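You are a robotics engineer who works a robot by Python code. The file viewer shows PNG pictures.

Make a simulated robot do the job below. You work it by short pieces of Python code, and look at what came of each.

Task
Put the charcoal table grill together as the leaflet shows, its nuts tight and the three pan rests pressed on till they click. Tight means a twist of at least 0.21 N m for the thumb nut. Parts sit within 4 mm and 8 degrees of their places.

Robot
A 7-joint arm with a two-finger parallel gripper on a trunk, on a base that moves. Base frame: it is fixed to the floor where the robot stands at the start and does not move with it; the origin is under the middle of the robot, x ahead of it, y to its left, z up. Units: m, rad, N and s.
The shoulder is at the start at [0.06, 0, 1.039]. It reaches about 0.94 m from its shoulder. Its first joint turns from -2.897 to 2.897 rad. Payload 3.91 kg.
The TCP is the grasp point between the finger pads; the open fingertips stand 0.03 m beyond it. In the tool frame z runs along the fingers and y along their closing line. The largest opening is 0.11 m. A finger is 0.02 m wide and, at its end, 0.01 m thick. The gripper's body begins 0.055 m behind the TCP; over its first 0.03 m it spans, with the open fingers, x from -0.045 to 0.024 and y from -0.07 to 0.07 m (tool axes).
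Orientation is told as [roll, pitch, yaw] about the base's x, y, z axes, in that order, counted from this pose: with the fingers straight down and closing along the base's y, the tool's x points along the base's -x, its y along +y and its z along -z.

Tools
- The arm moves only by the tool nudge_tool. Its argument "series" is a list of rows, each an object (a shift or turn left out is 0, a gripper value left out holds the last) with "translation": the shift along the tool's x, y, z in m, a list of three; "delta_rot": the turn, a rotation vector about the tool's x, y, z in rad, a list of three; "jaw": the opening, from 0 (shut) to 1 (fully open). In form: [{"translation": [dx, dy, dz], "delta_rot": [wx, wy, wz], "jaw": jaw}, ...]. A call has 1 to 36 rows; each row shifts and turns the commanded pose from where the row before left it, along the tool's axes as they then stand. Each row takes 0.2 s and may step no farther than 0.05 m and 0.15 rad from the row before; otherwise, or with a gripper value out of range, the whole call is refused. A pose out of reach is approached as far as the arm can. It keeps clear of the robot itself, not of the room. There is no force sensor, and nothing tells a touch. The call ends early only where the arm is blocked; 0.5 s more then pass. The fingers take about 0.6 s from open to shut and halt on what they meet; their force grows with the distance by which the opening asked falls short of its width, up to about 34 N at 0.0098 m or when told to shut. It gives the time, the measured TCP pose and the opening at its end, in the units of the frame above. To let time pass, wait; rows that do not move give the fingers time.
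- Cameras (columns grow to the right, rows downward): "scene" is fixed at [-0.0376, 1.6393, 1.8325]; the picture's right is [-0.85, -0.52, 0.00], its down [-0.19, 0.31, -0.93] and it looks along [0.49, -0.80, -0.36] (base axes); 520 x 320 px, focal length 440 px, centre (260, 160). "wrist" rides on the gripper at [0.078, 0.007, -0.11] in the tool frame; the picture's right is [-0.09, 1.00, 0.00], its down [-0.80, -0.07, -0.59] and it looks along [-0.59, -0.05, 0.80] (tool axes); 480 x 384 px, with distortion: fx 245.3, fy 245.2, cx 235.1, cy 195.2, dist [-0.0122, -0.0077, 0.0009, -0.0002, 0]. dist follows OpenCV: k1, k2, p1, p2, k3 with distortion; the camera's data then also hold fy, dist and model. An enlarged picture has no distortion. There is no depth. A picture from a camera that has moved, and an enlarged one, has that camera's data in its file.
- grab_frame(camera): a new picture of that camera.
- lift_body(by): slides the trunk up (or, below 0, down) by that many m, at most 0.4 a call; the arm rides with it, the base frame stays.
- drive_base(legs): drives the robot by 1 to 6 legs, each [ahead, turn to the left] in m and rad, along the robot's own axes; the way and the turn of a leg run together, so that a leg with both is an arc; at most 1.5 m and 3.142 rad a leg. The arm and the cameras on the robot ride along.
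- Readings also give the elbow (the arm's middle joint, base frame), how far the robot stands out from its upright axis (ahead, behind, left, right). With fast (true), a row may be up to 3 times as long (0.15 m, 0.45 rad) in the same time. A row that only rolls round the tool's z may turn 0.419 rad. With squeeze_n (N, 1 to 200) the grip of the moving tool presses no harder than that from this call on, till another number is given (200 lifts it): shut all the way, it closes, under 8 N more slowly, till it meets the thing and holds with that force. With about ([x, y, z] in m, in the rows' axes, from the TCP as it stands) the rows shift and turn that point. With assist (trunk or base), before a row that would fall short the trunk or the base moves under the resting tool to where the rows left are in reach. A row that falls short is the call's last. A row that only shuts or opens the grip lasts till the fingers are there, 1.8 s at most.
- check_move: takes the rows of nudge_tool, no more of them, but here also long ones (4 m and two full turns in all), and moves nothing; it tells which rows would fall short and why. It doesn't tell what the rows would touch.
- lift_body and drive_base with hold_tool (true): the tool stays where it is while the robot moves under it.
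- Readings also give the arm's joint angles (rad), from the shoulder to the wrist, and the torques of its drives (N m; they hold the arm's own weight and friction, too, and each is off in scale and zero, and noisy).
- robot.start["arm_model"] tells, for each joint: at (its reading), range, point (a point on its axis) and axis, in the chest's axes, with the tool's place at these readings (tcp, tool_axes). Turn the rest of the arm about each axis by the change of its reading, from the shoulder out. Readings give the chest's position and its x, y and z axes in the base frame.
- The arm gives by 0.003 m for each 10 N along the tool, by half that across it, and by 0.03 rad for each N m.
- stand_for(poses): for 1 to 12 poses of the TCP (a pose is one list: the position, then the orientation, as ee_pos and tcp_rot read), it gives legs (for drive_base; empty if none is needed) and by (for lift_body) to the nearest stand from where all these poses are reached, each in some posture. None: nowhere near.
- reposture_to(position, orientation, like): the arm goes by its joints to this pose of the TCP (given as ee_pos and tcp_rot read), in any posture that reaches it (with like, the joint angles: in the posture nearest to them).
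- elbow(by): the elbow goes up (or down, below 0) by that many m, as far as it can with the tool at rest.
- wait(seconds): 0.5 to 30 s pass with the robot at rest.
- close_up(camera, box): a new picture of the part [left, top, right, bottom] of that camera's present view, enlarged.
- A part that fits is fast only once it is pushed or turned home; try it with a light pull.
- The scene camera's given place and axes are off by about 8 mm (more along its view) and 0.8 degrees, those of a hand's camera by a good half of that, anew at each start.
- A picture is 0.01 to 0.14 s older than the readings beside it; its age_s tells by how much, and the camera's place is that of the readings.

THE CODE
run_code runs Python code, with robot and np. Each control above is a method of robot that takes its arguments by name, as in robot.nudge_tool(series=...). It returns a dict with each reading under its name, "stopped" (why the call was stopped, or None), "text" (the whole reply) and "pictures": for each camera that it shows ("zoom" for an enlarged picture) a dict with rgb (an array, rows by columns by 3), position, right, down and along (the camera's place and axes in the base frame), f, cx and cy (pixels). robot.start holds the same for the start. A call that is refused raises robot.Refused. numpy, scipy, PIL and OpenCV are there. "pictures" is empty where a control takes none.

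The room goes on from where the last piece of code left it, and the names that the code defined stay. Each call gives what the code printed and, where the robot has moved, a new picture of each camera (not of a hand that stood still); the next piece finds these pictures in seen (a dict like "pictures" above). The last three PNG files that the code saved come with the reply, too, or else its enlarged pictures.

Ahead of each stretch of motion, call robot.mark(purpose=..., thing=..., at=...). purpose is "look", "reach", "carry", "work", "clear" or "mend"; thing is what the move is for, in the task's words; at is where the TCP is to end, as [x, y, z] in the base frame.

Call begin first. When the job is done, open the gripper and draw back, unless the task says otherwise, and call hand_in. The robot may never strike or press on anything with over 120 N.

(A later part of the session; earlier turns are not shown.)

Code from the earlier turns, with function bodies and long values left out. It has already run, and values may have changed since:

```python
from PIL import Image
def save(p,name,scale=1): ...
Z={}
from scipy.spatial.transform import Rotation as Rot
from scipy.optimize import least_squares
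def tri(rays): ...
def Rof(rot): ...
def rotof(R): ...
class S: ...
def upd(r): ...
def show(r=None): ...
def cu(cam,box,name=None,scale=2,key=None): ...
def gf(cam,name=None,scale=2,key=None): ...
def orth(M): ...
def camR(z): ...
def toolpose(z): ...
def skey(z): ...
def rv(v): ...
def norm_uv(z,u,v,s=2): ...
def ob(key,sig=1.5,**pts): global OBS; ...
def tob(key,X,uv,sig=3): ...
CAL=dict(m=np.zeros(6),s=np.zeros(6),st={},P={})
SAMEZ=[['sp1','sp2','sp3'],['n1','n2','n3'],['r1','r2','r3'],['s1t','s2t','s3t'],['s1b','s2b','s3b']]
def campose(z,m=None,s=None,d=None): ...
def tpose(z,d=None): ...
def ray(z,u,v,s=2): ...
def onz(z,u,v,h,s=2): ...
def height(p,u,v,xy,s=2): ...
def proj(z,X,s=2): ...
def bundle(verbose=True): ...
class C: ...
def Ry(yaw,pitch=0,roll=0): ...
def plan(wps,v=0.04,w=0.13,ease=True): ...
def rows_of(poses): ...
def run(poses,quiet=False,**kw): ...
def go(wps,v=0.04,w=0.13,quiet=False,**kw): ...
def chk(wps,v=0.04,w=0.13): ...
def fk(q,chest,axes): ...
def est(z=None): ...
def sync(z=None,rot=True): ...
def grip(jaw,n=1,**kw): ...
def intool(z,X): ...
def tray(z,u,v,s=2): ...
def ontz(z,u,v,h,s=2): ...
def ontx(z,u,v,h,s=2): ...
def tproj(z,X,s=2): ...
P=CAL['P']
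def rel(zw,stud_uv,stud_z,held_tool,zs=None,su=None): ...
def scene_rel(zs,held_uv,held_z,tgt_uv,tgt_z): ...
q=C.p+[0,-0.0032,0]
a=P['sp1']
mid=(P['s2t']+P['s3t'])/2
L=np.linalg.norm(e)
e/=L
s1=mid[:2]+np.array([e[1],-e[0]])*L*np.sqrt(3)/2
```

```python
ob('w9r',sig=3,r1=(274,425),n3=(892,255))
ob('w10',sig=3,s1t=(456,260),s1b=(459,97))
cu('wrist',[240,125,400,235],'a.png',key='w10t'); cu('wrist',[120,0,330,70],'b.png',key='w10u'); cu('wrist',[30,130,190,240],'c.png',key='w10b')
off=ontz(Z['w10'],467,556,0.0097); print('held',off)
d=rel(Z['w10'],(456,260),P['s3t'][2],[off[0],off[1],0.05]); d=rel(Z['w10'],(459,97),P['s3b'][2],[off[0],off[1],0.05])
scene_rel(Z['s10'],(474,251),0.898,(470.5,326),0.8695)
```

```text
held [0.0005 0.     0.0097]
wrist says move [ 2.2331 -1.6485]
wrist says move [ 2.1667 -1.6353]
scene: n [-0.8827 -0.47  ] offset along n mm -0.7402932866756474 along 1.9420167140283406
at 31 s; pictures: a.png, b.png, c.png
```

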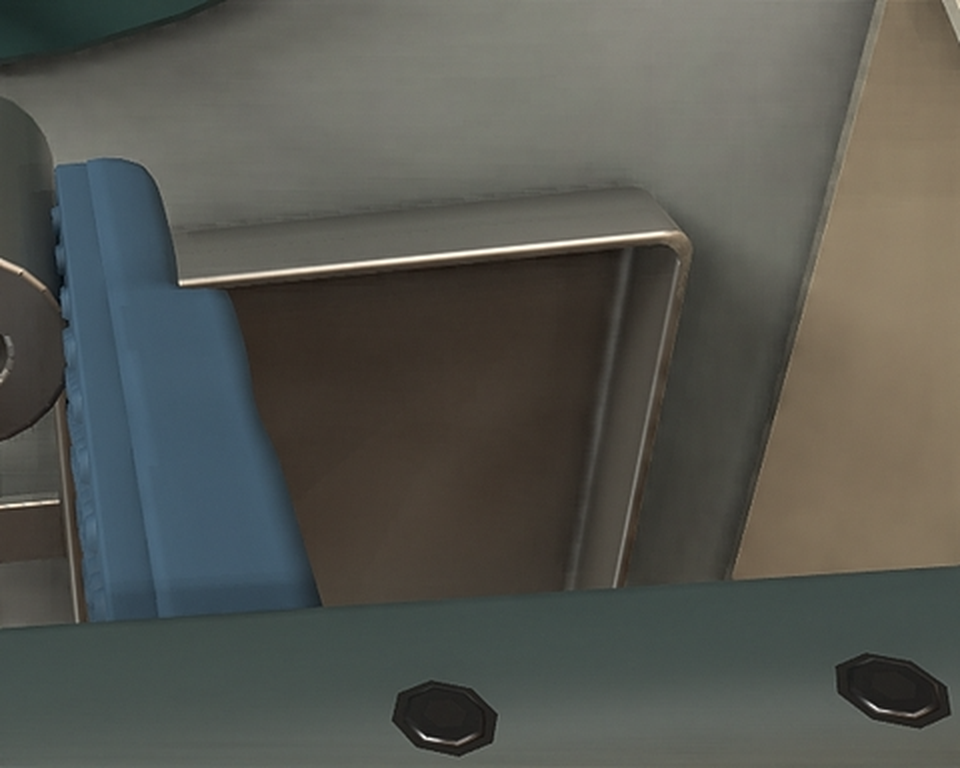

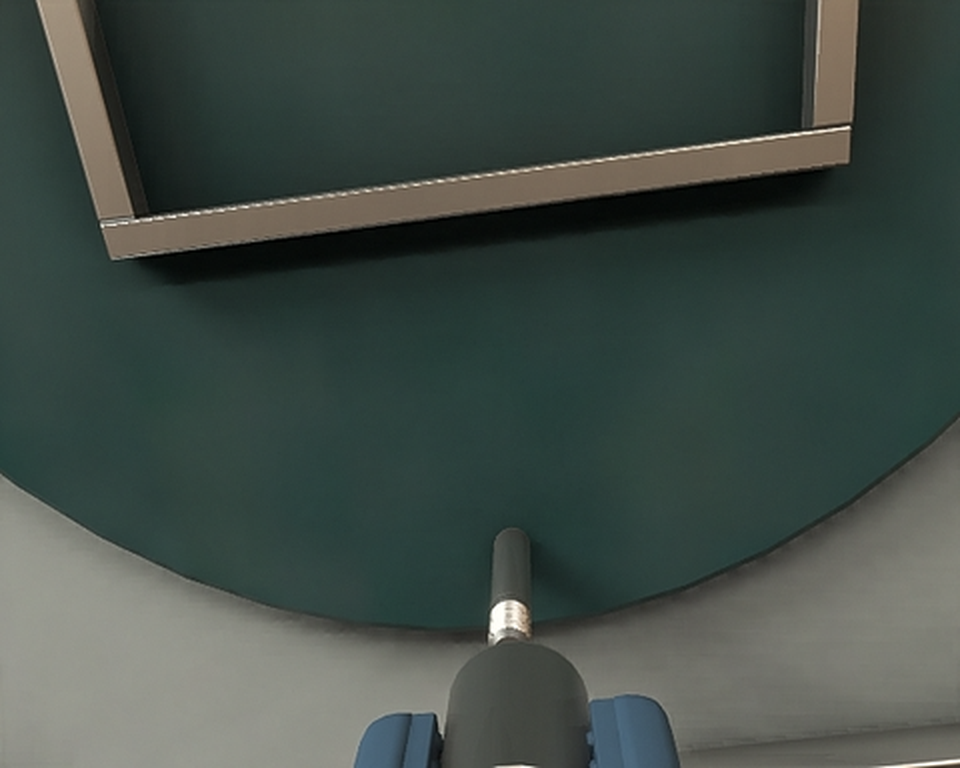

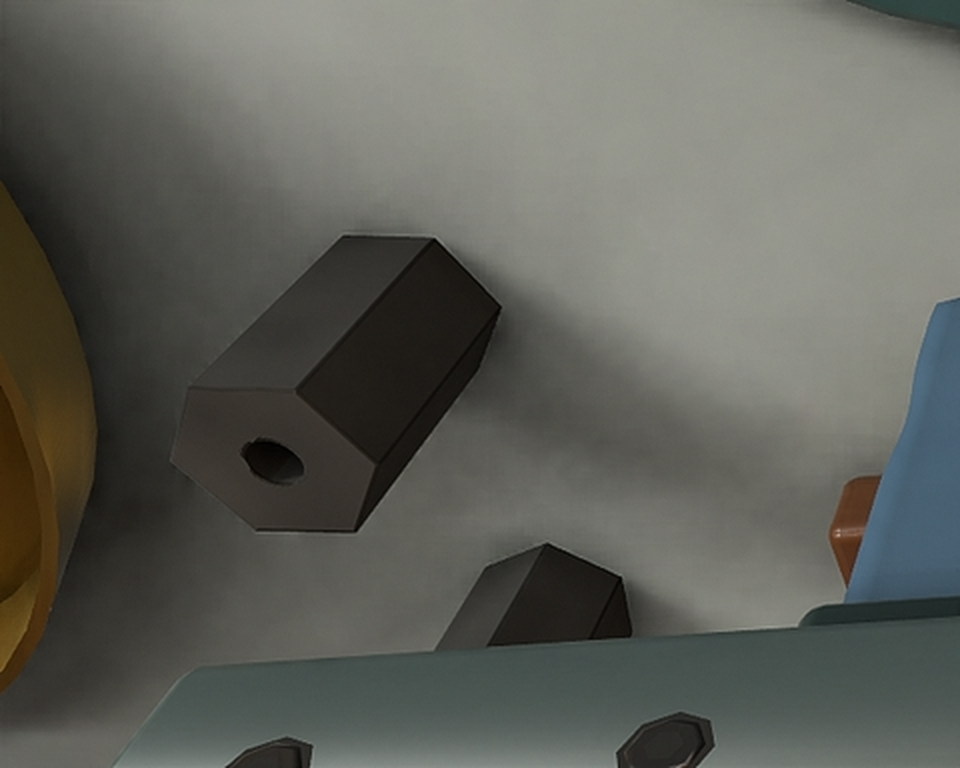

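```python
ob('w10u',sig=2,uc1=(112,260),uc2=(850,163))
ob('w10b',sig=3,b5=(272,461)); ob('tray',sig=2,b5=(756,122),b4=(571,76))
q=C.p+[0.002,-0.0015,0]
go([(q+[0,0,-0.023],None,None,0.012),(q+[0,0,-0.037],None,None,0.005),([q[0],q[1],0.8585],None,None,0.018)])
cu('wrist',[175,95,295,205],'b.png',key='w11'); est(Z['w11'])
cu('scene',[235,250,305,305],'a.png',key='bowl2'); cu('scene',[265,265,305,295],'c.png',key='bowl3')
```

```text
t 33.1 p [0.8314, 0.0022, 0.8584] rot [-0.003, -0.004, 0.001] gap 0.0199 stopped None
  q [-0.215, 0.815, -0.312, 1.548, 0.307, 0.826, -0.218] tau [1.55, -21.86, -3.18, -4.76, -0.57, 0.02, -0.16] base [0.197, -0.0021, -0.002] chest [0.1963, 0.0017, 1.0392]
  err mm [-1.2406  0.9211 -0.1   ] mrad [-2.998  -4.0015  0.994 ]
cmd [0.8326 0.0013 0.8585] ee [0.8314 0.0022 0.8584] cam [0.8305 0.0018 0.8582] fk [0.8313 0.0045 0.8584]
   rot cmd [0. 0. 0.] ee [-0.003, -0.004, 0.001] cam [-0.0008 -0.0023  0.0006] fk [-0.0018 -0.0012  0.0026]
at 33 s; pictures: scene, wrist, b.png, a.png, c.png
```

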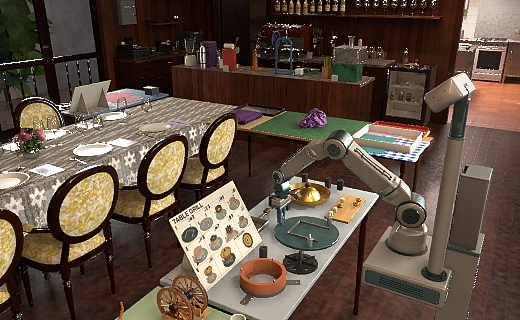

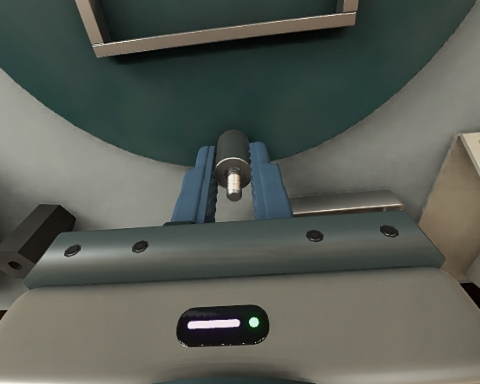

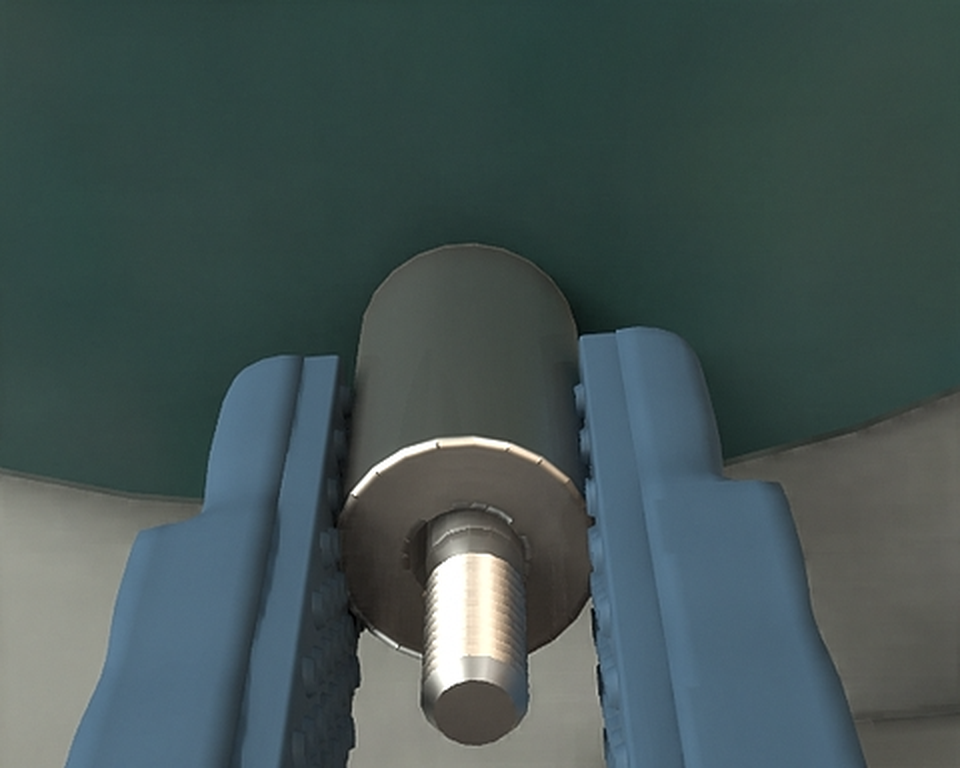

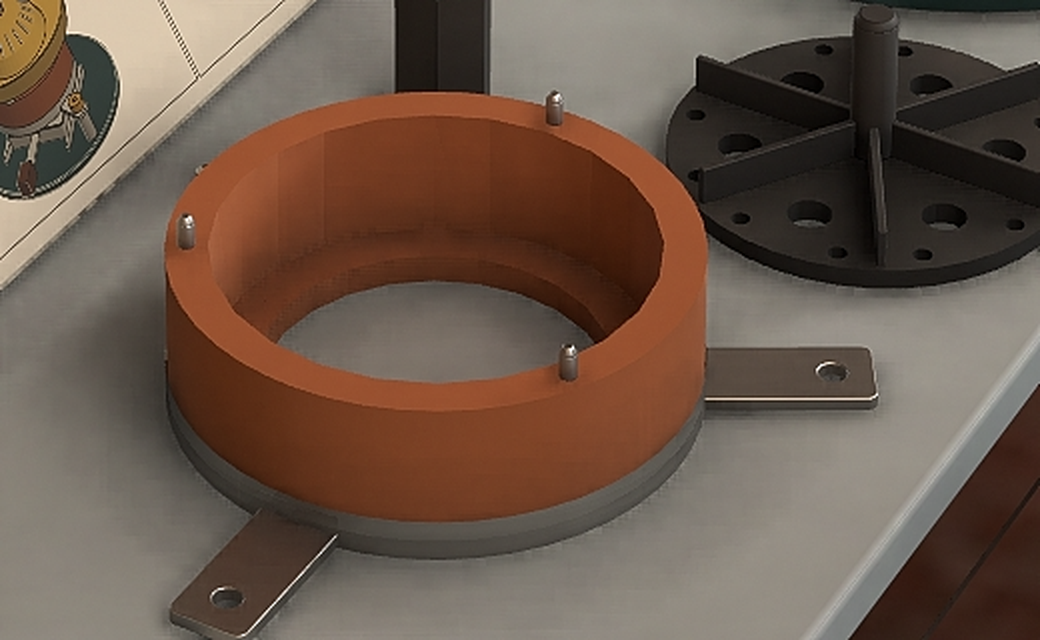

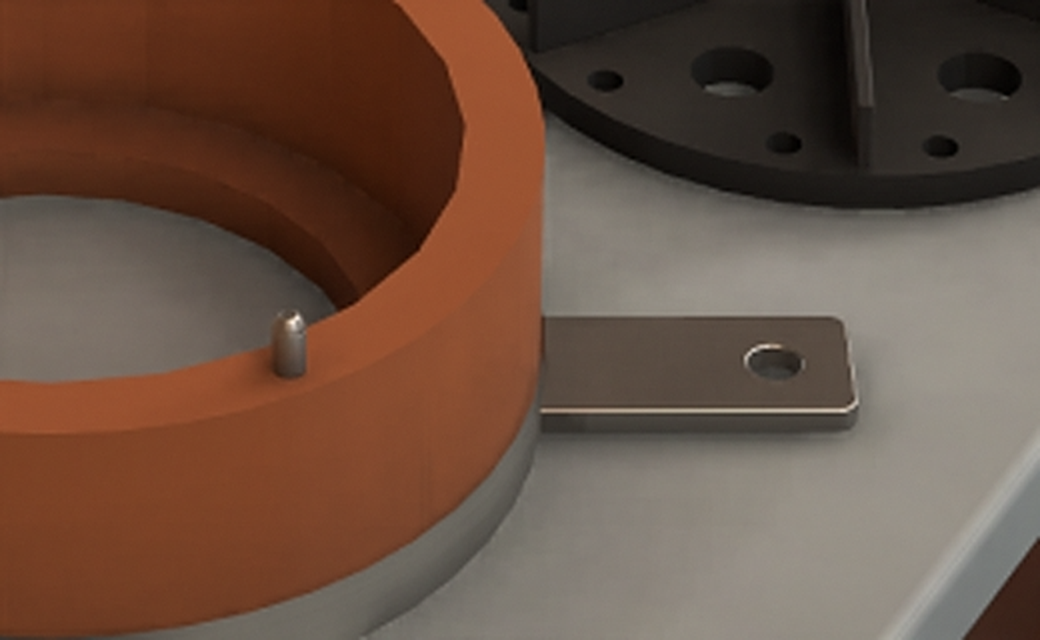

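```python
ob('w11',sig=3,s1t=(476,711))
ob('w7p',sig=2,h3=(696,693)); ob('w0',sig=2,h3=(789,470))
bundle(); P=CAL['P']
z=Z['bowl2']; T=0.798
for n,uv in dict(h1=(831,371),h2=(227,597)).items(): print(n,onz(z,*uv,T+.004))
print('h3',onz(Z['w7p'],696,693,T+.004))
for n,uv in dict(p1=(187,216),p2=(555,94),p3=(569,348)).items(): print(n,onz(z,*uv,P['p2t'][2]))
print('pin base z',height(z,555,122,P['p2t']))
```

```text
cost 30.2 n 160
mount [-0.0039  0.     -0.0002  0.0006  0.005   0.0008] [0.0003 0.0002 0.0004 0.0015 0.0011 0.0012]
scene [0.0027 0.0056 0.0098 0.0093 0.0074 0.0042] [0.0036 0.0041 0.0049 0.002  0.0017 0.0021]
w0 [('gt', array([-0.3,  2.1]))]
tool [[-0.1, -0.2], [0.1, 2.5], [0.6, -0.6], [0.1, 2.2], [0.6, -0.6], [-1.1, -0.5], [1.6, -0.7], [-2.2, -0.1], [1.4, -0.6], [-2.0, -0.2]]
st (np.float64(0.1327), np.float64(-0.2621), np.float64(1.2528)) [ 0.0002 -0.0001  0.0002  0.0002 -0.0004 -0.0003]
st (np.float64(0.3303), np.float64(-0.263), np.float64(1.2551)) [-0.0001  0.0002 -0.0006 -0.      0.0005 -0.0004]
st (np.float64(0.5241), np.float64(-0.2234), np.float64(1.067)) [ 0.      0.      0.0003 -0.0002  0.      0.0003]
st (np.float64(0.5244), np.float64(-0.2222), np.float64(0.9681)) [ 0.0002  0.0002 -0.      0.      0.      0.0001]
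st (np.float64(0.5249), np.float64(-0.29), np.float64(0.9686)) [ 0.0001 -0.0003  0.0001 -0.     -0.     -0.    ]
st (np.float64(0.5545), np.float64(0.117), np.float64(0.9675)) [-0. -0. -0.  0. -0.  0.]
st (np.float64(0.5555), np.float64(0.1202), np.float64(1.0569)) [ 0.0003  0.0008  0.0003  0.0003 -0.0002 -0.0002]
st (np.float64(0.5616), np.float64(-0.1063), np.float64(0.9677)) [-0.0003 -0.0003  0.0001  0.0001  0.      0.    ]
st (np.float64(0.5618), np.float64(-0.1068), np.float64(1.0567)) [-0.0002 -0.0006 -0.0002 -0.0003  0.0002  0.0004]
st (np.float64(0.6017), np.float64(-0.4385), np.float64(0.968)) [-0.0002  0.     -0.0001 -0.0001  0.      0.0001]
st (np.float64(0.7508), np.float64(0.0115), np.float64(1.058)) [ 0.0001  0.0003  0.0001  0.0001 -0.      0.0001]
st (np.float64(0.7522), np.float64(0.0088), np.float64(0.968)) [-0.0001 -0.0001 -0.0001  0.     -0.      0.    ]
sp1 [ 0.6787 -0.4462  0.8486] [0.0006 0.0005 0.0007]
sp2 [ 0.6032 -0.2963  0.8486] [0.0004 0.0004 0.0007]
sp3 [ 0.6015 -0.2293  0.8486] [0.0004 0.0003 0.0007]
n1 [ 0.6014 -0.4223  0.824 ] [0.0006 0.0006 0.0007]
n2 [ 0.5962 -0.3664  0.824 ] [0.0005 0.0005 0.0007]
n3 [ 0.6596 -0.3036  0.824 ] [0.0005 0.0005 0.0007]
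r1 [ 0.6717 -0.3761  0.8307] [0.0005 0.0005 0.0007]
r2 [ 0.6636 -0.2523  0.8308] [0.0005 0.0004 0.0007]
r3 [ 0.6651 -0.2022  0.8307] [0.0005 0.0004 0.0007]
bc1 [ 0.6906 -0.1799  0.8072] [0.0009 0.0009 0.0013]
bc2 [ 0.5684 -0.1837  0.8077] [0.0005 0.0005 0.0011]
bc4 [ 0.7022 -0.4785  0.8057] [0.0015 0.0017 0.0018]
s2t [ 0.6382 -0.1141  0.8696] [0.0004 0.0003 0.0006]
s2b [ 0.6382 -0.1142  0.809 ] [0.0004 0.0004 0.0007]
s1t [0.8305 0.0026 0.8696] [0.0006 0.0004 0.0006]
s1b [0.8304 0.0026 0.809 ] [0.0006 0.0005 0.0007]
s3t [0.6333 0.1109 0.8696] [0.0005 0.0004 0.0006]
s3b [0.6333 0.1109 0.809 ] [0.0005 0.0004 0.0007]
u4 [0.6146 0.065  0.8189] [0.0005 0.0005 0.0008]
gt [0.6153 0.2373 0.859 ] [0.0006 0.0007 0.0008]
g5 [0.5727 0.2854 0.8046] [0.0008 0.0009 0.001 ]
g6 [0.553  0.2535 0.805 ] [0.0008 0.0009 0.001 ]
bc3 [ 0.5788 -0.4825  0.8072] [0.0011 0.0031 0.0026]
u3 [ 0.6175 -0.069   0.8184] [0.0004 0.0004 0.0007]
uc2 [0.7657 0.0692 0.8189] [0.0006 0.0006 0.0011]
p2t [0.684  0.3414 0.862 ] [0.0008 0.0008 0.0009]
uc1 [ 0.7688 -0.0664  0.8181] [0.0006 0.0007 0.0012]
b5 [ 0.8956 -0.1715  0.8511] [0.0019 0.0025 0.0024]
h3 [0.7939 0.3581 0.8036] [0.0045 0.0045 0.0044]
h1 [0.5715 0.3562 0.802 ]
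h2 [0.6791 0.5535 0.802 ]
h3 [0.7952 0.3596 0.802 ]
p1 [0.7511 0.4647 0.862 ]
p2 [0.6839 0.3421 0.862 ]
p3 [0.6107 0.4625 0.862 ]
pin base z 0.8506357048677055
at 33 s; pictures: none, as the robot has not moved
```

```python
from PIL import ImageDraw
def circ(c,r,z=None,n=90,R=None):
    a=np.linspace(0,2*np.pi,n); L=np.stack([r*np.cos(a),r*np.sin(a),0*a],1)
    c=np.array(c,float) if z is None else np.array([c[0],c[1],z])
    return c+(L if R is None else L@R.T)
def overlay(z,curves,name,s=2,pts=(),pr=None,dot=False):
    pr=pr or proj
    im=Image.fromarray(z['rgb']).resize((z['rgb'].shape[1]*s,z['rgb'].shape[0]*s),Image.LANCZOS); d=ImageDraw.Draw(im)
    cols=['cyan','lime','yellow','magenta','red','white']
    for i,cv in enumerate(curves):
        uv=pr(z,cv,s)
        if dot:
            for u,v in uv: d.ellipse([u-.8,v-.8,u+.8,v+.8],fill=cols[i%6])
        else: d.line([tuple(x) for x in uv],fill=cols[i%6],width=1)
    for X in pts:
        u,v=pr(z,np.array(X),s); d.line([u-5,v,u+5,v],fill='red'); d.line([u,v-5,u,v+5],fill='red')
    im.save(name)
z=Z['bowl2']
def fitcirc(Xs):
    Xs=np.array(Xs)[:,:2]; s=np.linalg.lstsq(np.c_[2*Xs,np.ones(len(Xs))],(Xs**2).sum(1),rcond=None)[0]; return s[:2],np.sqrt(s[2]+s[:2]@s[:2])
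print(fitcirc([onz(z,u,v,0.8506) for u,v in [(165,245),(707,240),(440,411),(430,92)]]),fitcirc([onz(z,u,v,0.8506) for u,v in [(209,240),(663,243),(440,382),(430,116)]]))
BC=np.array([0.682,0.4231]); T=0.7986
overlay(z,[circ(BC,.088,.8506),circ(BC,.074,.8506),circ(BC,.074,T+.012),circ(BC,.060,T+.012),circ(BC,.060,T),circ(BC,.088,T)],'a.png',dot=True)
print(np.linalg.norm(onz(Z['bowl3'],745,362,T+.004)-onz(Z['bowl3'],804,362,T+.004)))
```

```text
(array([0.6827, 0.4221]), np.float64(0.08794743999913651)) (array([0.6829, 0.4221]), np.float64(0.07354193005323069))
0.010525978309088444
at 33 s; pictures: a.png
```

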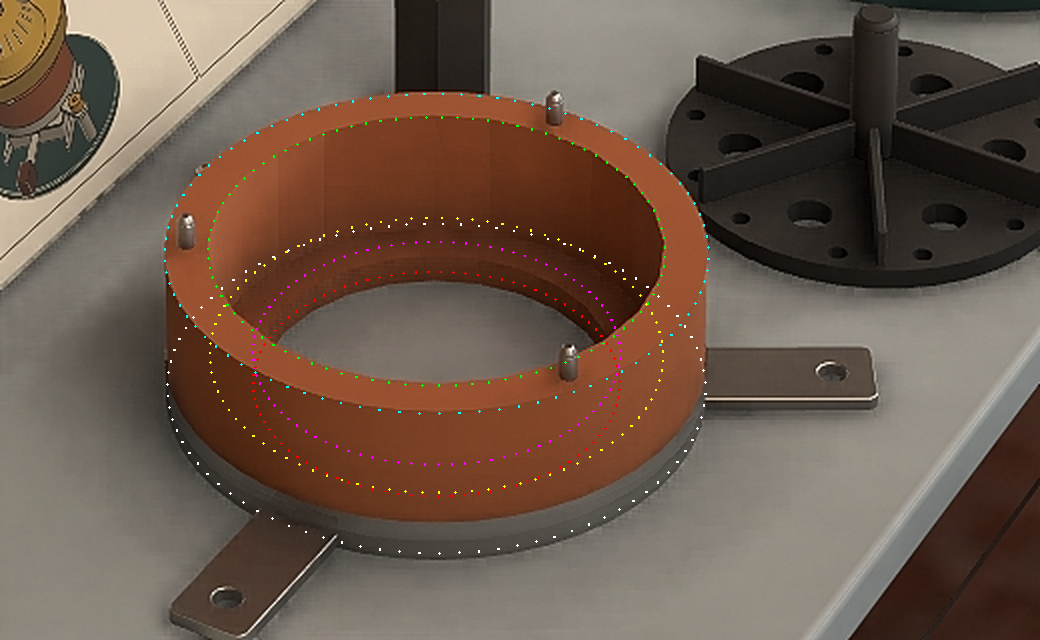

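```python
robot.mark(purpose='clear',thing='spacer',at=[0.83,0.002,0.92])
grip(0.38)
C.p=C.p+[-0.001,0.0003,0]
ga=np.radians(226); G=np.r_[BC+0.0805*np.array([np.cos(ga),np.sin(ga)]),0.845]; gy=np.radians(-44)
robot.mark(purpose='reach',thing='fire bowl',at=G.tolist())
go([(C.p+[0,0,0.055],None,None,0.03),(C.p+[-0.025,0.035,0.08],Ry(-0.1),None),([G[0]+0.012,G[1]-0.025,0.935],Ry(gy+.05),None),([G[0],G[1],0.92],Ry(gy),None)],v=0.048)
gf('wrist','a.png',key='w12f'); est(Z['w12f'])
cu('wrist',[220,20,480,228],'b.png',key='w12'); cu('wrist',[90,20,290,180],'c.png',key='w12l')
```

```text
t 33.6 p [0.8316, -0.0004, 0.8579] rot [-0.001, -0.004, -0.001] gap 0.0418 stopped None
  q [-0.211, 0.815, -0.312, 1.55, 0.307, 0.824, -0.22] tau [-0.38, -22.85, -1.78, -5.99, -0.07, 0.09, -0.05] base [0.197, -0.0021, -0.002] chest [0.1963, 0.0015, 1.0392]
t 36.7 p [0.6266, 0.3637, 0.9188] rot [-0.005, -0.003, -0.761] gap 0.0418 stopped None
  q [-1.138, 0.63, -0.489, 1.749, 0.37, 0.862, 1.244] tau [0.0, -19.53, -2.1, -5.67, 0.07, -0.07, -0.14] base [0.197, -0.0021, -0.002] chest [0.1962, 0.0014, 1.0396]
  err mm [ 0.52   -1.4931 -1.2   ] mrad [-5.6852  1.2955  6.9374]
cmd [0.6261 0.3652 0.92  ] ee [0.6266 0.3637 0.9188] cam [0.626  0.3631 0.9202] fk [0.6262 0.3646 0.9193]
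   rot cmd [ 0.      0.     -0.7679] ee [-0.005, -0.003, -0.761] cam [-0.0039 -0.0005 -0.7635] fk [-0.0065 -0.0019 -0.7629]
at 37 s; pictures: scene, wrist, a.png, b.png, c.png
```

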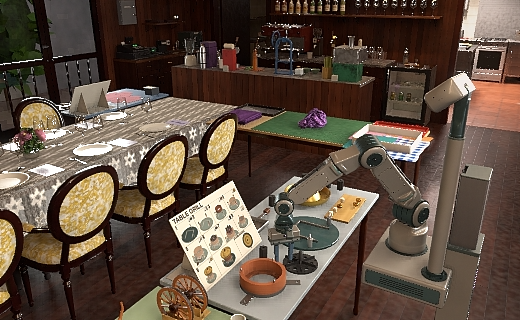

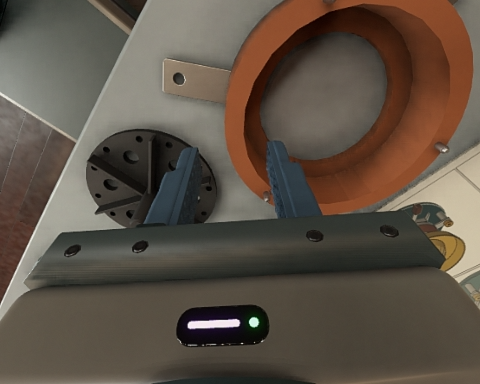

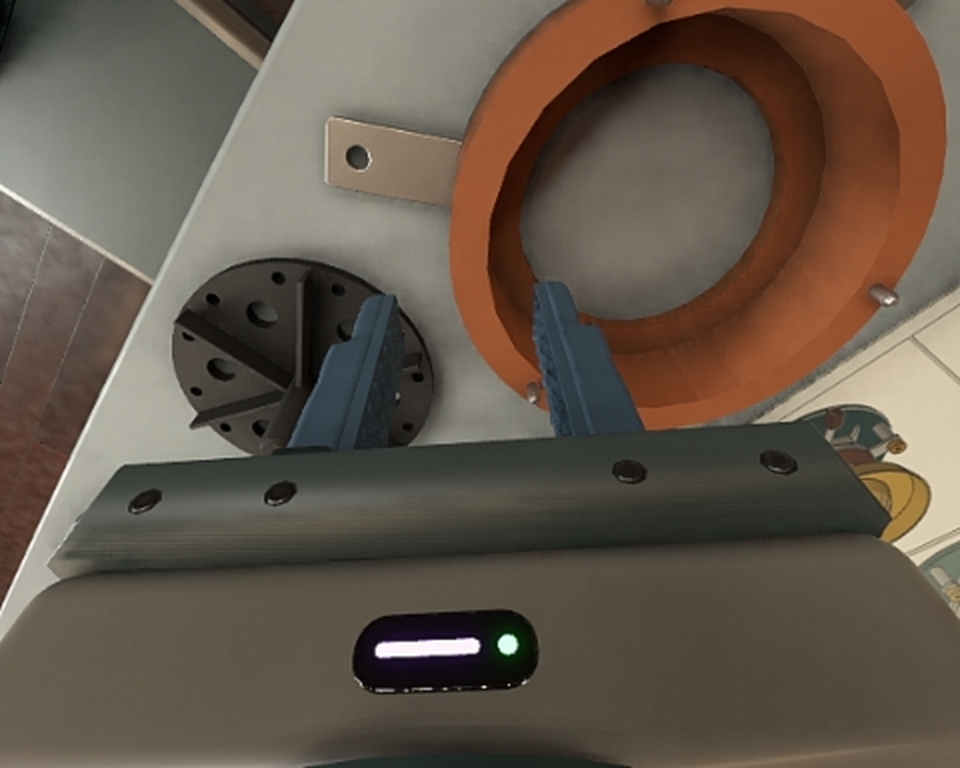

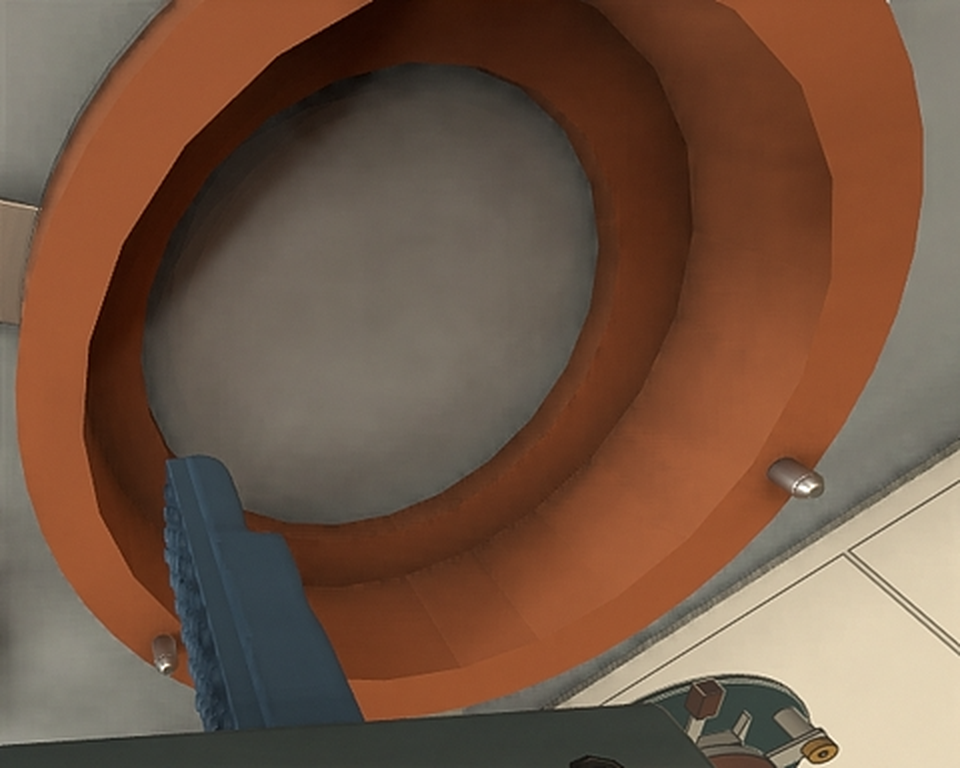

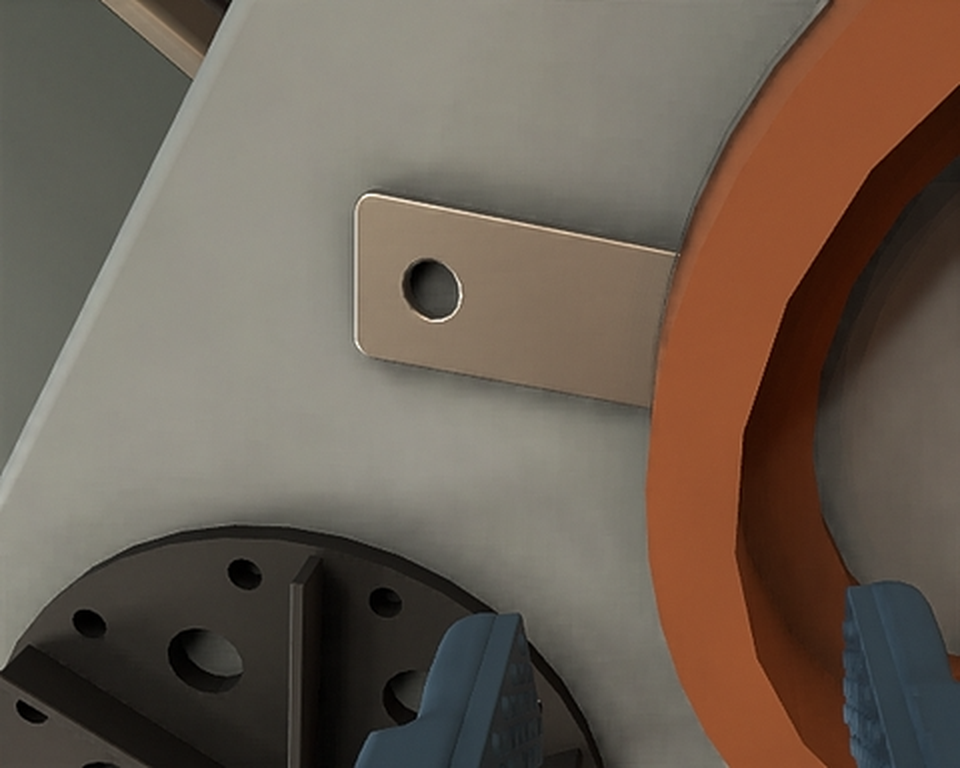

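```python
ob('w12l',sig=2,h1=(432,290)); ob('w12l',sig=2,g5=(245,573),g6=(89,623))
ob('w12',sig=2,p2t=(166,668),p1t=(816,486))
ob('bowl2',sig=2,h1=(831,371),p1t=(187,216),p2t=(555,94))
for n,uv in dict(g5=(245,573),g6=(89,623)).items(): print(n,onz(Z['w12l'],*uv,.8046),P[n])
SAMEZ+= [['p1t','p2t'],['h1','h3'],['g5','g6']]
bundle(); P=CAL['P']
zt=P['p2t'][2]-0.012
for zt in (0.849,0.850,0.851):
    c,r=fitcirc([onz(Z['w12'],u,v,zt) for u,v in [(17,400),(922,150),(872,360),(560,663),(400,714),(60,548)]]); print(zt,c,r)
for k,uvs in (('w12l',[(874,168),(788,302),(744,429),(736,553),(758,661)]),('w12',[(801,85),(831,180),(829,280)])):
    for uv in uvs:
        X=onz(Z[k],*uv,0.850); d=X[:2]-c; print(k,uv,np.hypot(*d).round(4),np.degrees(np.arctan2(d[1],d[0])).round(1)%360)
for n in ('h1','h3','p1t','p2t'):
    d=P[n][:2]-c; print(n,np.hypot(*d).round(4),np.degrees(np.arctan2(d[1],d[0])).round(1)%360)
```

```text
g5 [0.5724 0.2843 0.8046] [0.5727 0.2854 0.8046]
g6 [0.5529 0.2519 0.8046] [0.553  0.2535 0.805 ]
cost 31.8 n 176
mount [-0.0039  0.     -0.0002  0.0007  0.0051  0.0009] [0.0003 0.0002 0.0004 0.0015 0.0011 0.001 ]
scene [0.0032 0.0034 0.0097 0.0083 0.0071 0.0038] [0.0031 0.0036 0.0042 0.0017 0.0015 0.0019]
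w0 [('gt', array([-0.1,  2.3]))]
tool [[-0.0, -0.1], [0.1, 2.5], [0.6, -0.6], [0.1, 2.2], [0.7, -0.5], [-1.1, -0.5], [1.6, -0.7], [-2.2, -0.1], [1.4, -0.6], [-2.0, -0.2]]
st (np.float64(0.1327), np.float64(-0.2621), np.float64(1.2528)) [ 0.0002 -0.0001  0.0002  0.0001 -0.0003 -0.0004]
st (np.float64(0.3303), np.float64(-0.263), np.float64(1.2551)) [-0.      0.0002 -0.0006 -0.      0.0004 -0.0004]
st (np.float64(0.5241), np.float64(-0.2234), np.float64(1.067)) [ 0.      0.      0.0003 -0.0002  0.      0.0004]
st (np.float64(0.5244), np.float64(-0.2222), np.float64(0.9681)) [0.0001 0.0002 0.     0.0001 0.     0.0001]
st (np.float64(0.5249), np.float64(-0.29), np.float64(0.9686)) [ 0.0001 -0.0003  0.0001 -0.     -0.     -0.    ]
st (np.float64(0.5545), np.float64(0.117), np.float64(0.9675)) [-0.     -0.0001  0.      0.     -0.     -0.    ]
st (np.float64(0.5555), np.float64(0.1202), np.float64(1.0569)) [ 0.0003  0.0007  0.0004  0.0004 -0.0003 -0.0001]
st (np.float64(0.5616), np.float64(-0.1063), np.float64(0.9677)) [-0.0003 -0.0004  0.0002  0.0001  0.      0.    ]
st (np.float64(0.5618), np.float64(-0.1068), np.float64(1.0567)) [-0.0002 -0.0006 -0.0001 -0.0003  0.0002  0.0004]
st (np.float64(0.5747), np.float64(0.4224), np.float64(1.0301)) [ 0.      0.0002 -0.0004  0.0001 -0.     -0.0001]
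st (np.float64(0.6017), np.float64(-0.4385), np.float64(0.968)) [-0.0002  0.0001 -0.0001 -0.0001  0.      0.0001]
st (np.float64(0.7508), np.float64(0.0115), np.float64(1.058)) [ 0.      0.0003  0.0001  0.0001 -0.      0.0001]
st (np.float64(0.7522), np.float64(0.0088), np.float64(0.968)) [-0.0001 -0.0001 -0.0001  0.     -0.      0.    ]
sp1 [ 0.6786 -0.4461  0.8487] [0.0006 0.0005 0.0007]
sp2 [ 0.6032 -0.2962  0.8487] [0.0004 0.0004 0.0007]
sp3 [ 0.6015 -0.2293  0.8487] [0.0004 0.0003 0.0007]
n1 [ 0.6013 -0.4222  0.824 ] [0.0006 0.0006 0.0007]
n2 [ 0.5961 -0.3664  0.824 ] [0.0005 0.0005 0.0007]
n3 [ 0.6595 -0.3035  0.8241] [0.0005 0.0005 0.0006]
r1 [ 0.6717 -0.3761  0.8308] [0.0005 0.0004 0.0006]
r2 [ 0.6635 -0.2522  0.8309] [0.0005 0.0004 0.0007]
r3 [ 0.665  -0.2022  0.8308] [0.0005 0.0004 0.0006]
bc1 [ 0.6906 -0.1799  0.8073] [0.0009 0.0009 0.0013]
bc2 [ 0.5683 -0.1837  0.8079] [0.0005 0.0005 0.0011]
bc4 [ 0.7022 -0.4785  0.8056] [0.0015 0.0017 0.0018]
s2t [ 0.6381 -0.1142  0.8698] [0.0004 0.0003 0.0006]
s2b [ 0.6381 -0.1142  0.8092] [0.0004 0.0003 0.0007]
s1t [0.8303 0.0026 0.8698] [0.0005 0.0004 0.0006]
s1b [0.8303 0.0026 0.8092] [0.0005 0.0004 0.0007]
s3t [0.6332 0.1108 0.8698] [0.0004 0.0004 0.0006]
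s3b [0.6332 0.1108 0.8093] [0.0004 0.0004 0.0007]
u4 [0.6145 0.0649 0.8191] [0.0004 0.0004 0.0007]
gt [0.6151 0.2371 0.8594] [0.0005 0.0006 0.0008]
g5 [0.5725 0.285  0.805 ] [0.0006 0.0007 0.0008]
g6 [0.553  0.2529 0.8051] [0.0006 0.0007 0.0008]
bc3 [ 0.5788 -0.4825  0.8072] [0.0011 0.0031 0.0026]
u3 [ 0.6174 -0.069   0.8186] [0.0004 0.0004 0.0006]
uc2 [0.7656 0.0692 0.8191] [0.0005 0.0005 0.001 ]
p2t [0.6839 0.3413 0.8624] [0.0006 0.0006 0.0008]
uc1 [ 0.7688 -0.0664  0.8182] [0.0006 0.0007 0.0011]
b5 [ 0.8957 -0.1717  0.851 ] [0.0018 0.0025 0.0023]
h3 [0.7956 0.3598 0.802 ] [0.0016 0.0015 0.0013]
h1 [0.5713 0.3551 0.802 ] [0.0006 0.0007 0.0013]
p1t [0.7509 0.4652 0.8625] [0.0009 0.0007 0.0008]
0.849 [0.6829 0.4238] 0.08852496818318277
0.85 [0.6823 0.4237] 0.08803367728417123
0.851 [0.6817 0.4237] 0.08754238638516253
w12l (874, 168) 0.0728 182.0
w12l (788, 302) 0.0733 197.8
w12l (744, 429) 0.0739 212.5
w12l (736, 553) 0.0743 228.1
w12l (758, 661) 0.0751 243.6
w12 (801, 85) 0.0738 89.7
w12 (831, 180) 0.0741 74.5
w12 (829, 280) 0.0747 59.4
h1 0.13 211.9
h3 0.1306 330.7
p1t 0.0807 30.9
p2t 0.0825 271.5
at 37 s; pictures: none, as the robot has not moved
```

```python
sync(Z['w12'])
BC=np.array([0.6823,0.4234]); ga=np.radians(234); G=np.r_[BC+0.0805*np.array([np.cos(ga),np.sin(ga)]),0.846]; gy=np.radians(-36)
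robot.mark(purpose='reach',thing='fire bowl',at=G.tolist())
go([([G[0],G[1],0.892],Ry(gy),0.33),(G,None,None,0.016)],v=0.02)
gf('wrist','a.png',key='w13f'); est(Z['w13f'])
cu('scene',[235,240,305,305],'b.png',key='s13')
print(intool(Z['w13f'],[*BC,0.85]))
```

```text
t 38.2 p [0.6328, 0.3603, 0.845] rot [-0.001, -0.002, -0.633] gap 0.0361 stopped None
  q [-1.052, 0.745, -0.391, 1.773, 0.407, 0.702, 1.072] tau [-0.05, -20.39, -1.92, -5.2, 0.01, -0.08, -0.09] base [0.1969, -0.0021, -0.002] chest [0.1963, 0.0015, 1.0396]
  err mm [-2.1833  2.0259 -1.    ] mrad [-1.987  -1.0256 -4.6825]
cmd [0.635  0.3583 0.846 ] ee [0.6328 0.3603 0.845 ] cam [0.6324 0.3593 0.8457] fk [0.6336 0.3605 0.8461]
   rot cmd [ 0.      0.     -0.6283] ee [-0.001, -0.002, -0.633] cam [ 0.001  -0.0035 -0.6334] fk [ 0.0014 -0.0033 -0.6335]
[-0.0025  0.0807 -0.0047]
at 38 s; pictures: scene, wrist, a.png, b.png
```

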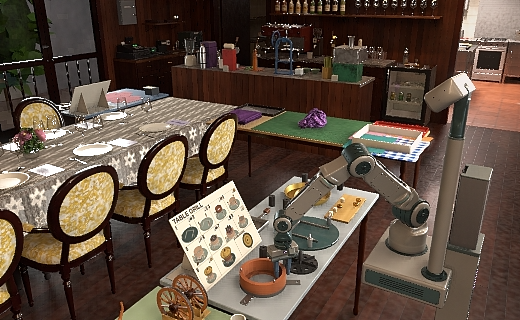

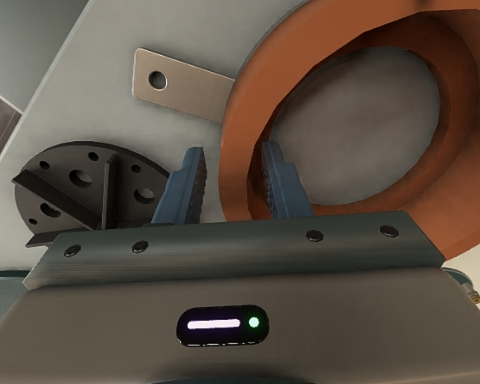

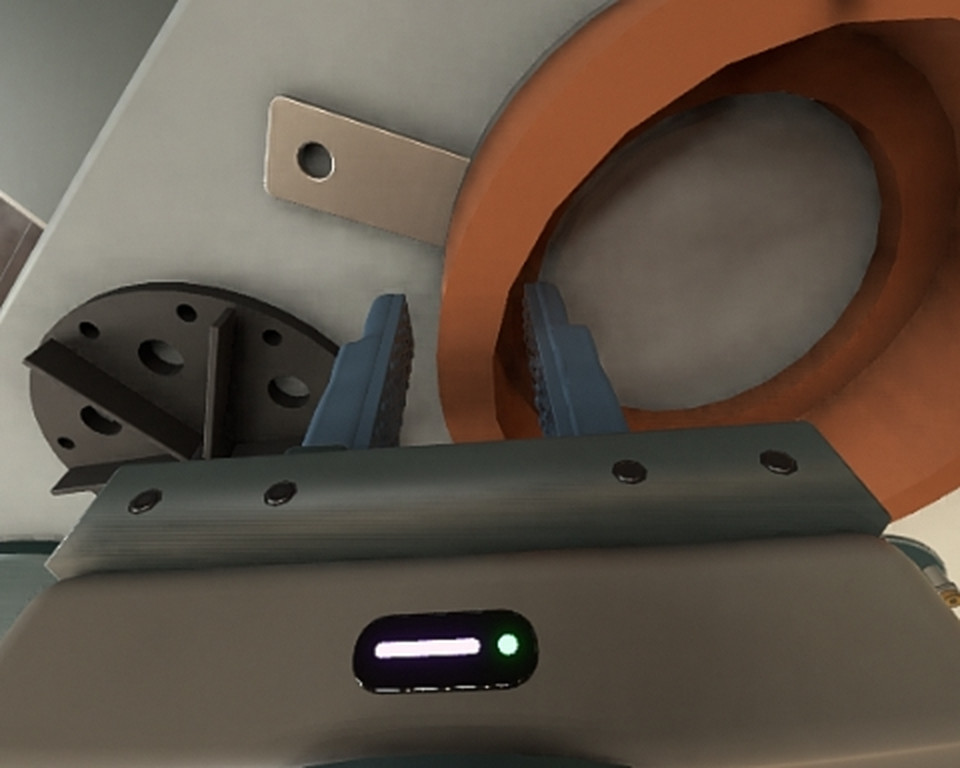

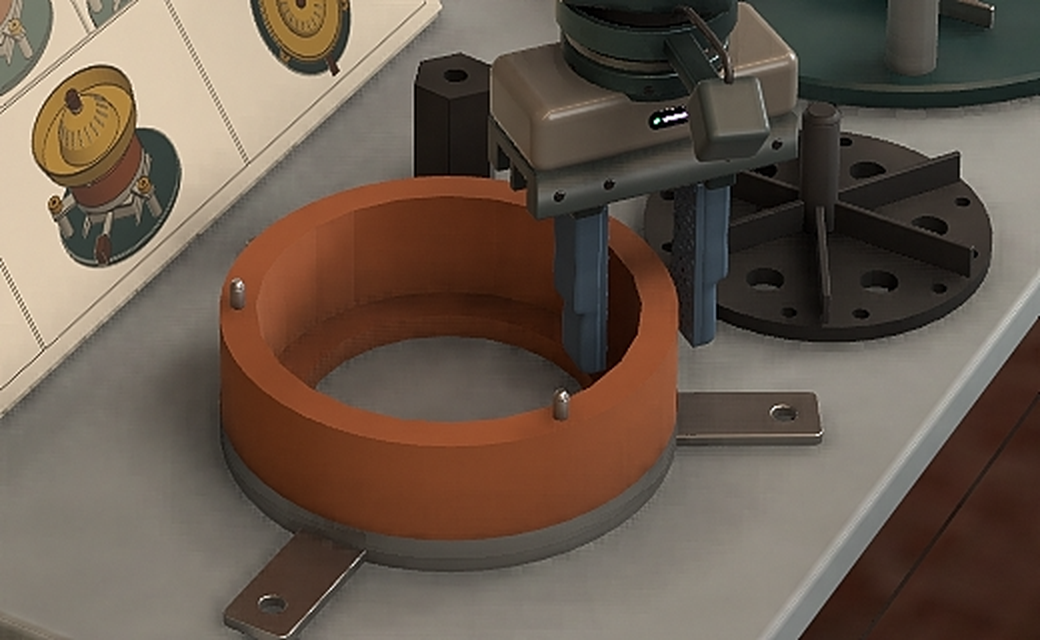

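```python
cu('wrist',[110,20,270,148],key='w13h')
grip(0.0,squeeze_n=200)
cu('wrist',[110,20,270,148],key='w13g'); tau0=S.tau.copy()
robot.mark(purpose='carry',thing='fire bowl',at=[0.692,-0.08,0.897])
go([(C.p+[0,0,0.012],None,None,0.006),(C.p+[0,0,0.10],None,None,0.025)])
gf('wrist','a.png',key='w14f'); est(Z['w14f'])
cu('scene',[232,222,312,290],'b.png',key='s14'); cu('wrist',[110,20,270,148],'c.png',key='w14h'); print(S.tau-tau0)
```

```text
t 38.8 p [0.6333, 0.359, 0.8458] rot [0.0, -0.005, -0.646] gap 0.0127 stopped None
  q [-1.056, 0.745, -0.396, 1.773, 0.408, 0.703, 1.084] tau [-0.54, -19.26, -0.76, -5.65, -0.22, 0.07, -0.7] base [0.197, -0.0021, -0.002] chest [0.1963, 0.0015, 1.0396]
t 41.0 p [0.6322, 0.3594, 0.9456] rot [-0.007, -0.004, -0.633] gap 0.0107 stopped None
  q [-1.105, 0.581, -0.463, 1.726, 0.307, 0.911, 1.148] tau [-0.47, -23.58, -3.2, -9.49, 0.16, -0.54, -0.04] base [0.197, -0.0021, -0.002] chest [0.197, 0.0011, 1.0396]
  err mm [-2.7833  1.1259 -0.4   ] mrad [-8.0122  0.8972 -4.6954]
cmd [0.635  0.3583 0.946 ] ee [0.6322 0.3594 0.9456] cam [0.634  0.3579 0.9455] fk [0.6338 0.359  0.9467]
   rot cmd [ 0.      0.     -0.6283] ee [-0.007, -0.004, -0.633] cam [-0.0049 -0.0052 -0.6327] fk [-0.0053 -0.0055 -0.633 ]
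[ 0.07 -4.32 -2.44 -3.84  0.38 -0.61  0.66]
at 41 s; pictures: scene, wrist, a.png, b.png, c.png
```

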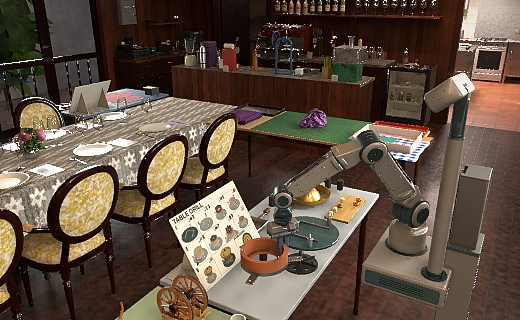

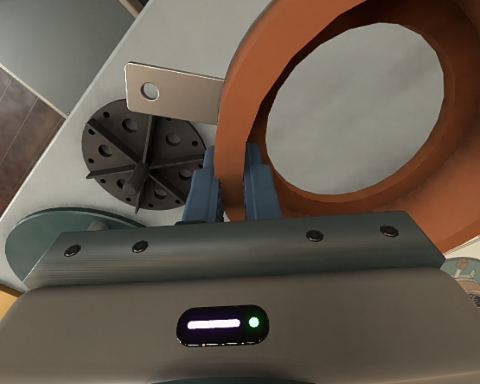

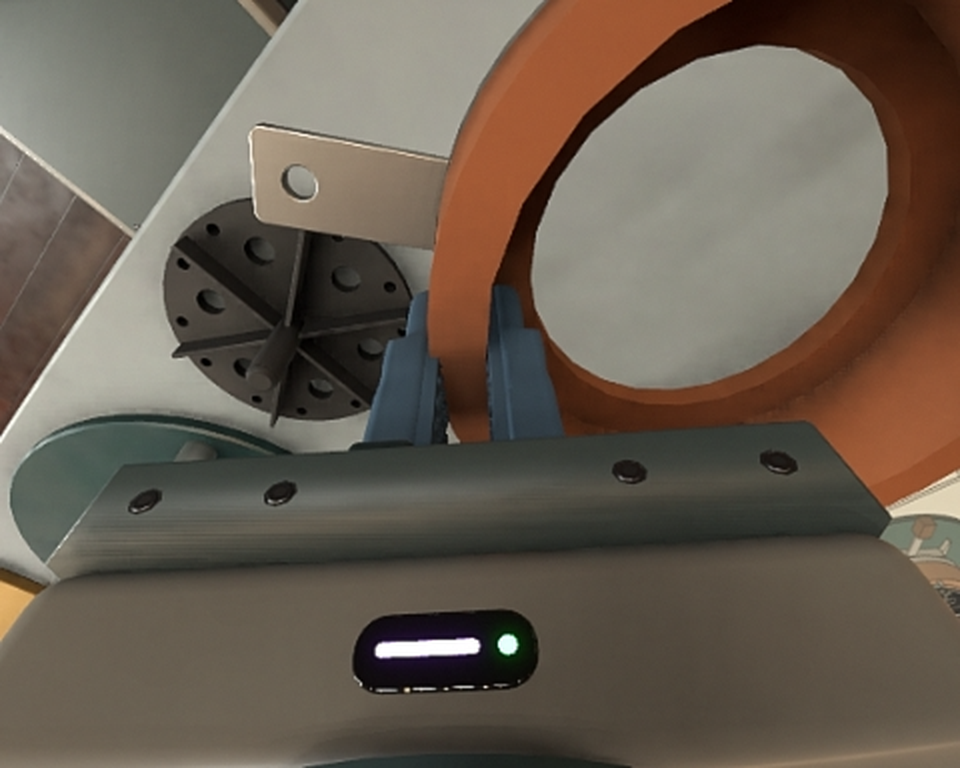

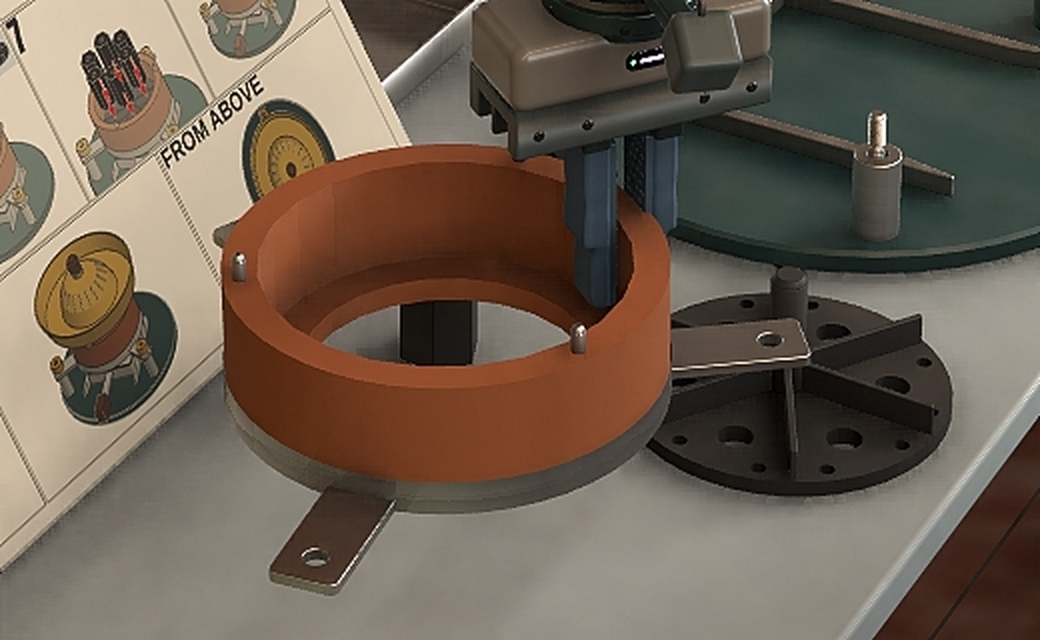

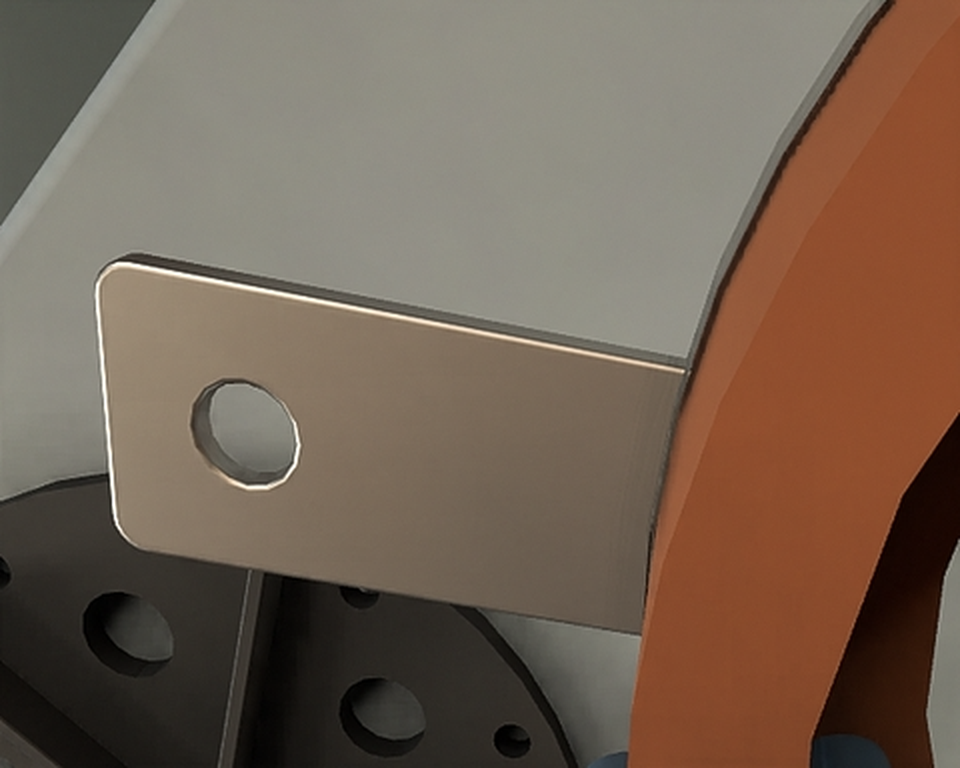

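```python
cu('wrist',[230,0,480,215],'a.png',key='w14r'); cu('wrist',[330,150,480,270],'b.png',key='w14b')
print(Z['w14r']['f'],Z['w14r']['cx'],Z['w14r']['cy'])
def pol(r,a,z): return np.array([r*np.cos(np.radians(a)),r*np.sin(np.radians(a)),z])
BM=dict(h3=pol(.13,0,.004),h2=pol(.13,120,.004),h1=pol(.13,240,.004),p1t=pol(.081,60,.0645),p3t=pol(.081,180,.0645),p2t=pol(.081,300,.0645))
def fitpose(x0,pts,curves=(),free=None):
    # pts: (z,X,uv,sig); curves: (z,modelpoints Nx3,[uv..],sig)
    def f(x):
        R=rv(x[3:]); res=[]
        for z,X,uv,sg in pts: res.append((proj(z,x[:3]+R@X)-uv)/sg)
        for z,M,uvs,sg in curves:
            Q=proj(z,x[:3]+M@R.T); A,B=Q[:-1],Q[1:]; D=B-A; L2=(D**2).sum(1)
            for uv in uvs:
                t=np.clip(((uv-A)*D).sum(1)/L2,0,1); E=A+D*t[:,None]-uv; i=np.argmin((E**2).sum(1))
                res.append([(D[i,0]*E[i,1]-D[i,1]*E[i,0])/np.sqrt(L2[i])/sg])
        return np.concatenate(res)
    s=least_squares(f,x0,x_scale=[.001]*3+[.01]*3); sd=np.sqrt(np.diag(np.linalg.pinv(s.jac.T@s.jac)))
    print('pose',s.x[:3],'rpy deg',Rot.from_rotvec(s.x[3:]).as_euler('xyz',degrees=True),'sd',sd,'\n res',np.round(s.fun,1)); return s.x
pts=[(Z['s14'],BM['h2'],(315,556),1.5),(Z['s14'],BM['h1'],(768,339),1.5),(Z['s14'],BM['p1t'],(239,255),1.5),(Z['s14'],BM['p3t'],(579,326),1.5),(Z['w14h'],BM['h1'],(246,435),3)]
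XB=fitpose(np.r_[0.68,0.42,0.89,0,0,-0.5],pts)
def bowlcurves(x):
    R=rv(x[3:]); cs=[circ([0,0,.052],.088),circ([0,0,.052],.074,n=25),circ([0,0,0],.058),circ([0,0,.01],.058),circ([0,0,0],.088)]+[circ(BM[h],.005,n=20) for h in('h1','h2','h3')]
    return [x[:3]+c@R.T for c in cs]
overlay(Z['w14r'],bowlcurves(XB),'c.png')
```

```text
417.1 37.3 349.8
pose [0.6732 0.4273 0.8961] rpy deg [ -0.6968   0.4896 -21.1064] sd [0.0003 0.0008 0.0009 0.0046 0.0071 0.0041] 
 res [ 0.6  0.3  1.   0.3 -0.8 -0.6 -0.3 -0.   0.2  0.1]
at 41 s; pictures: a.png, b.png, c.png
```

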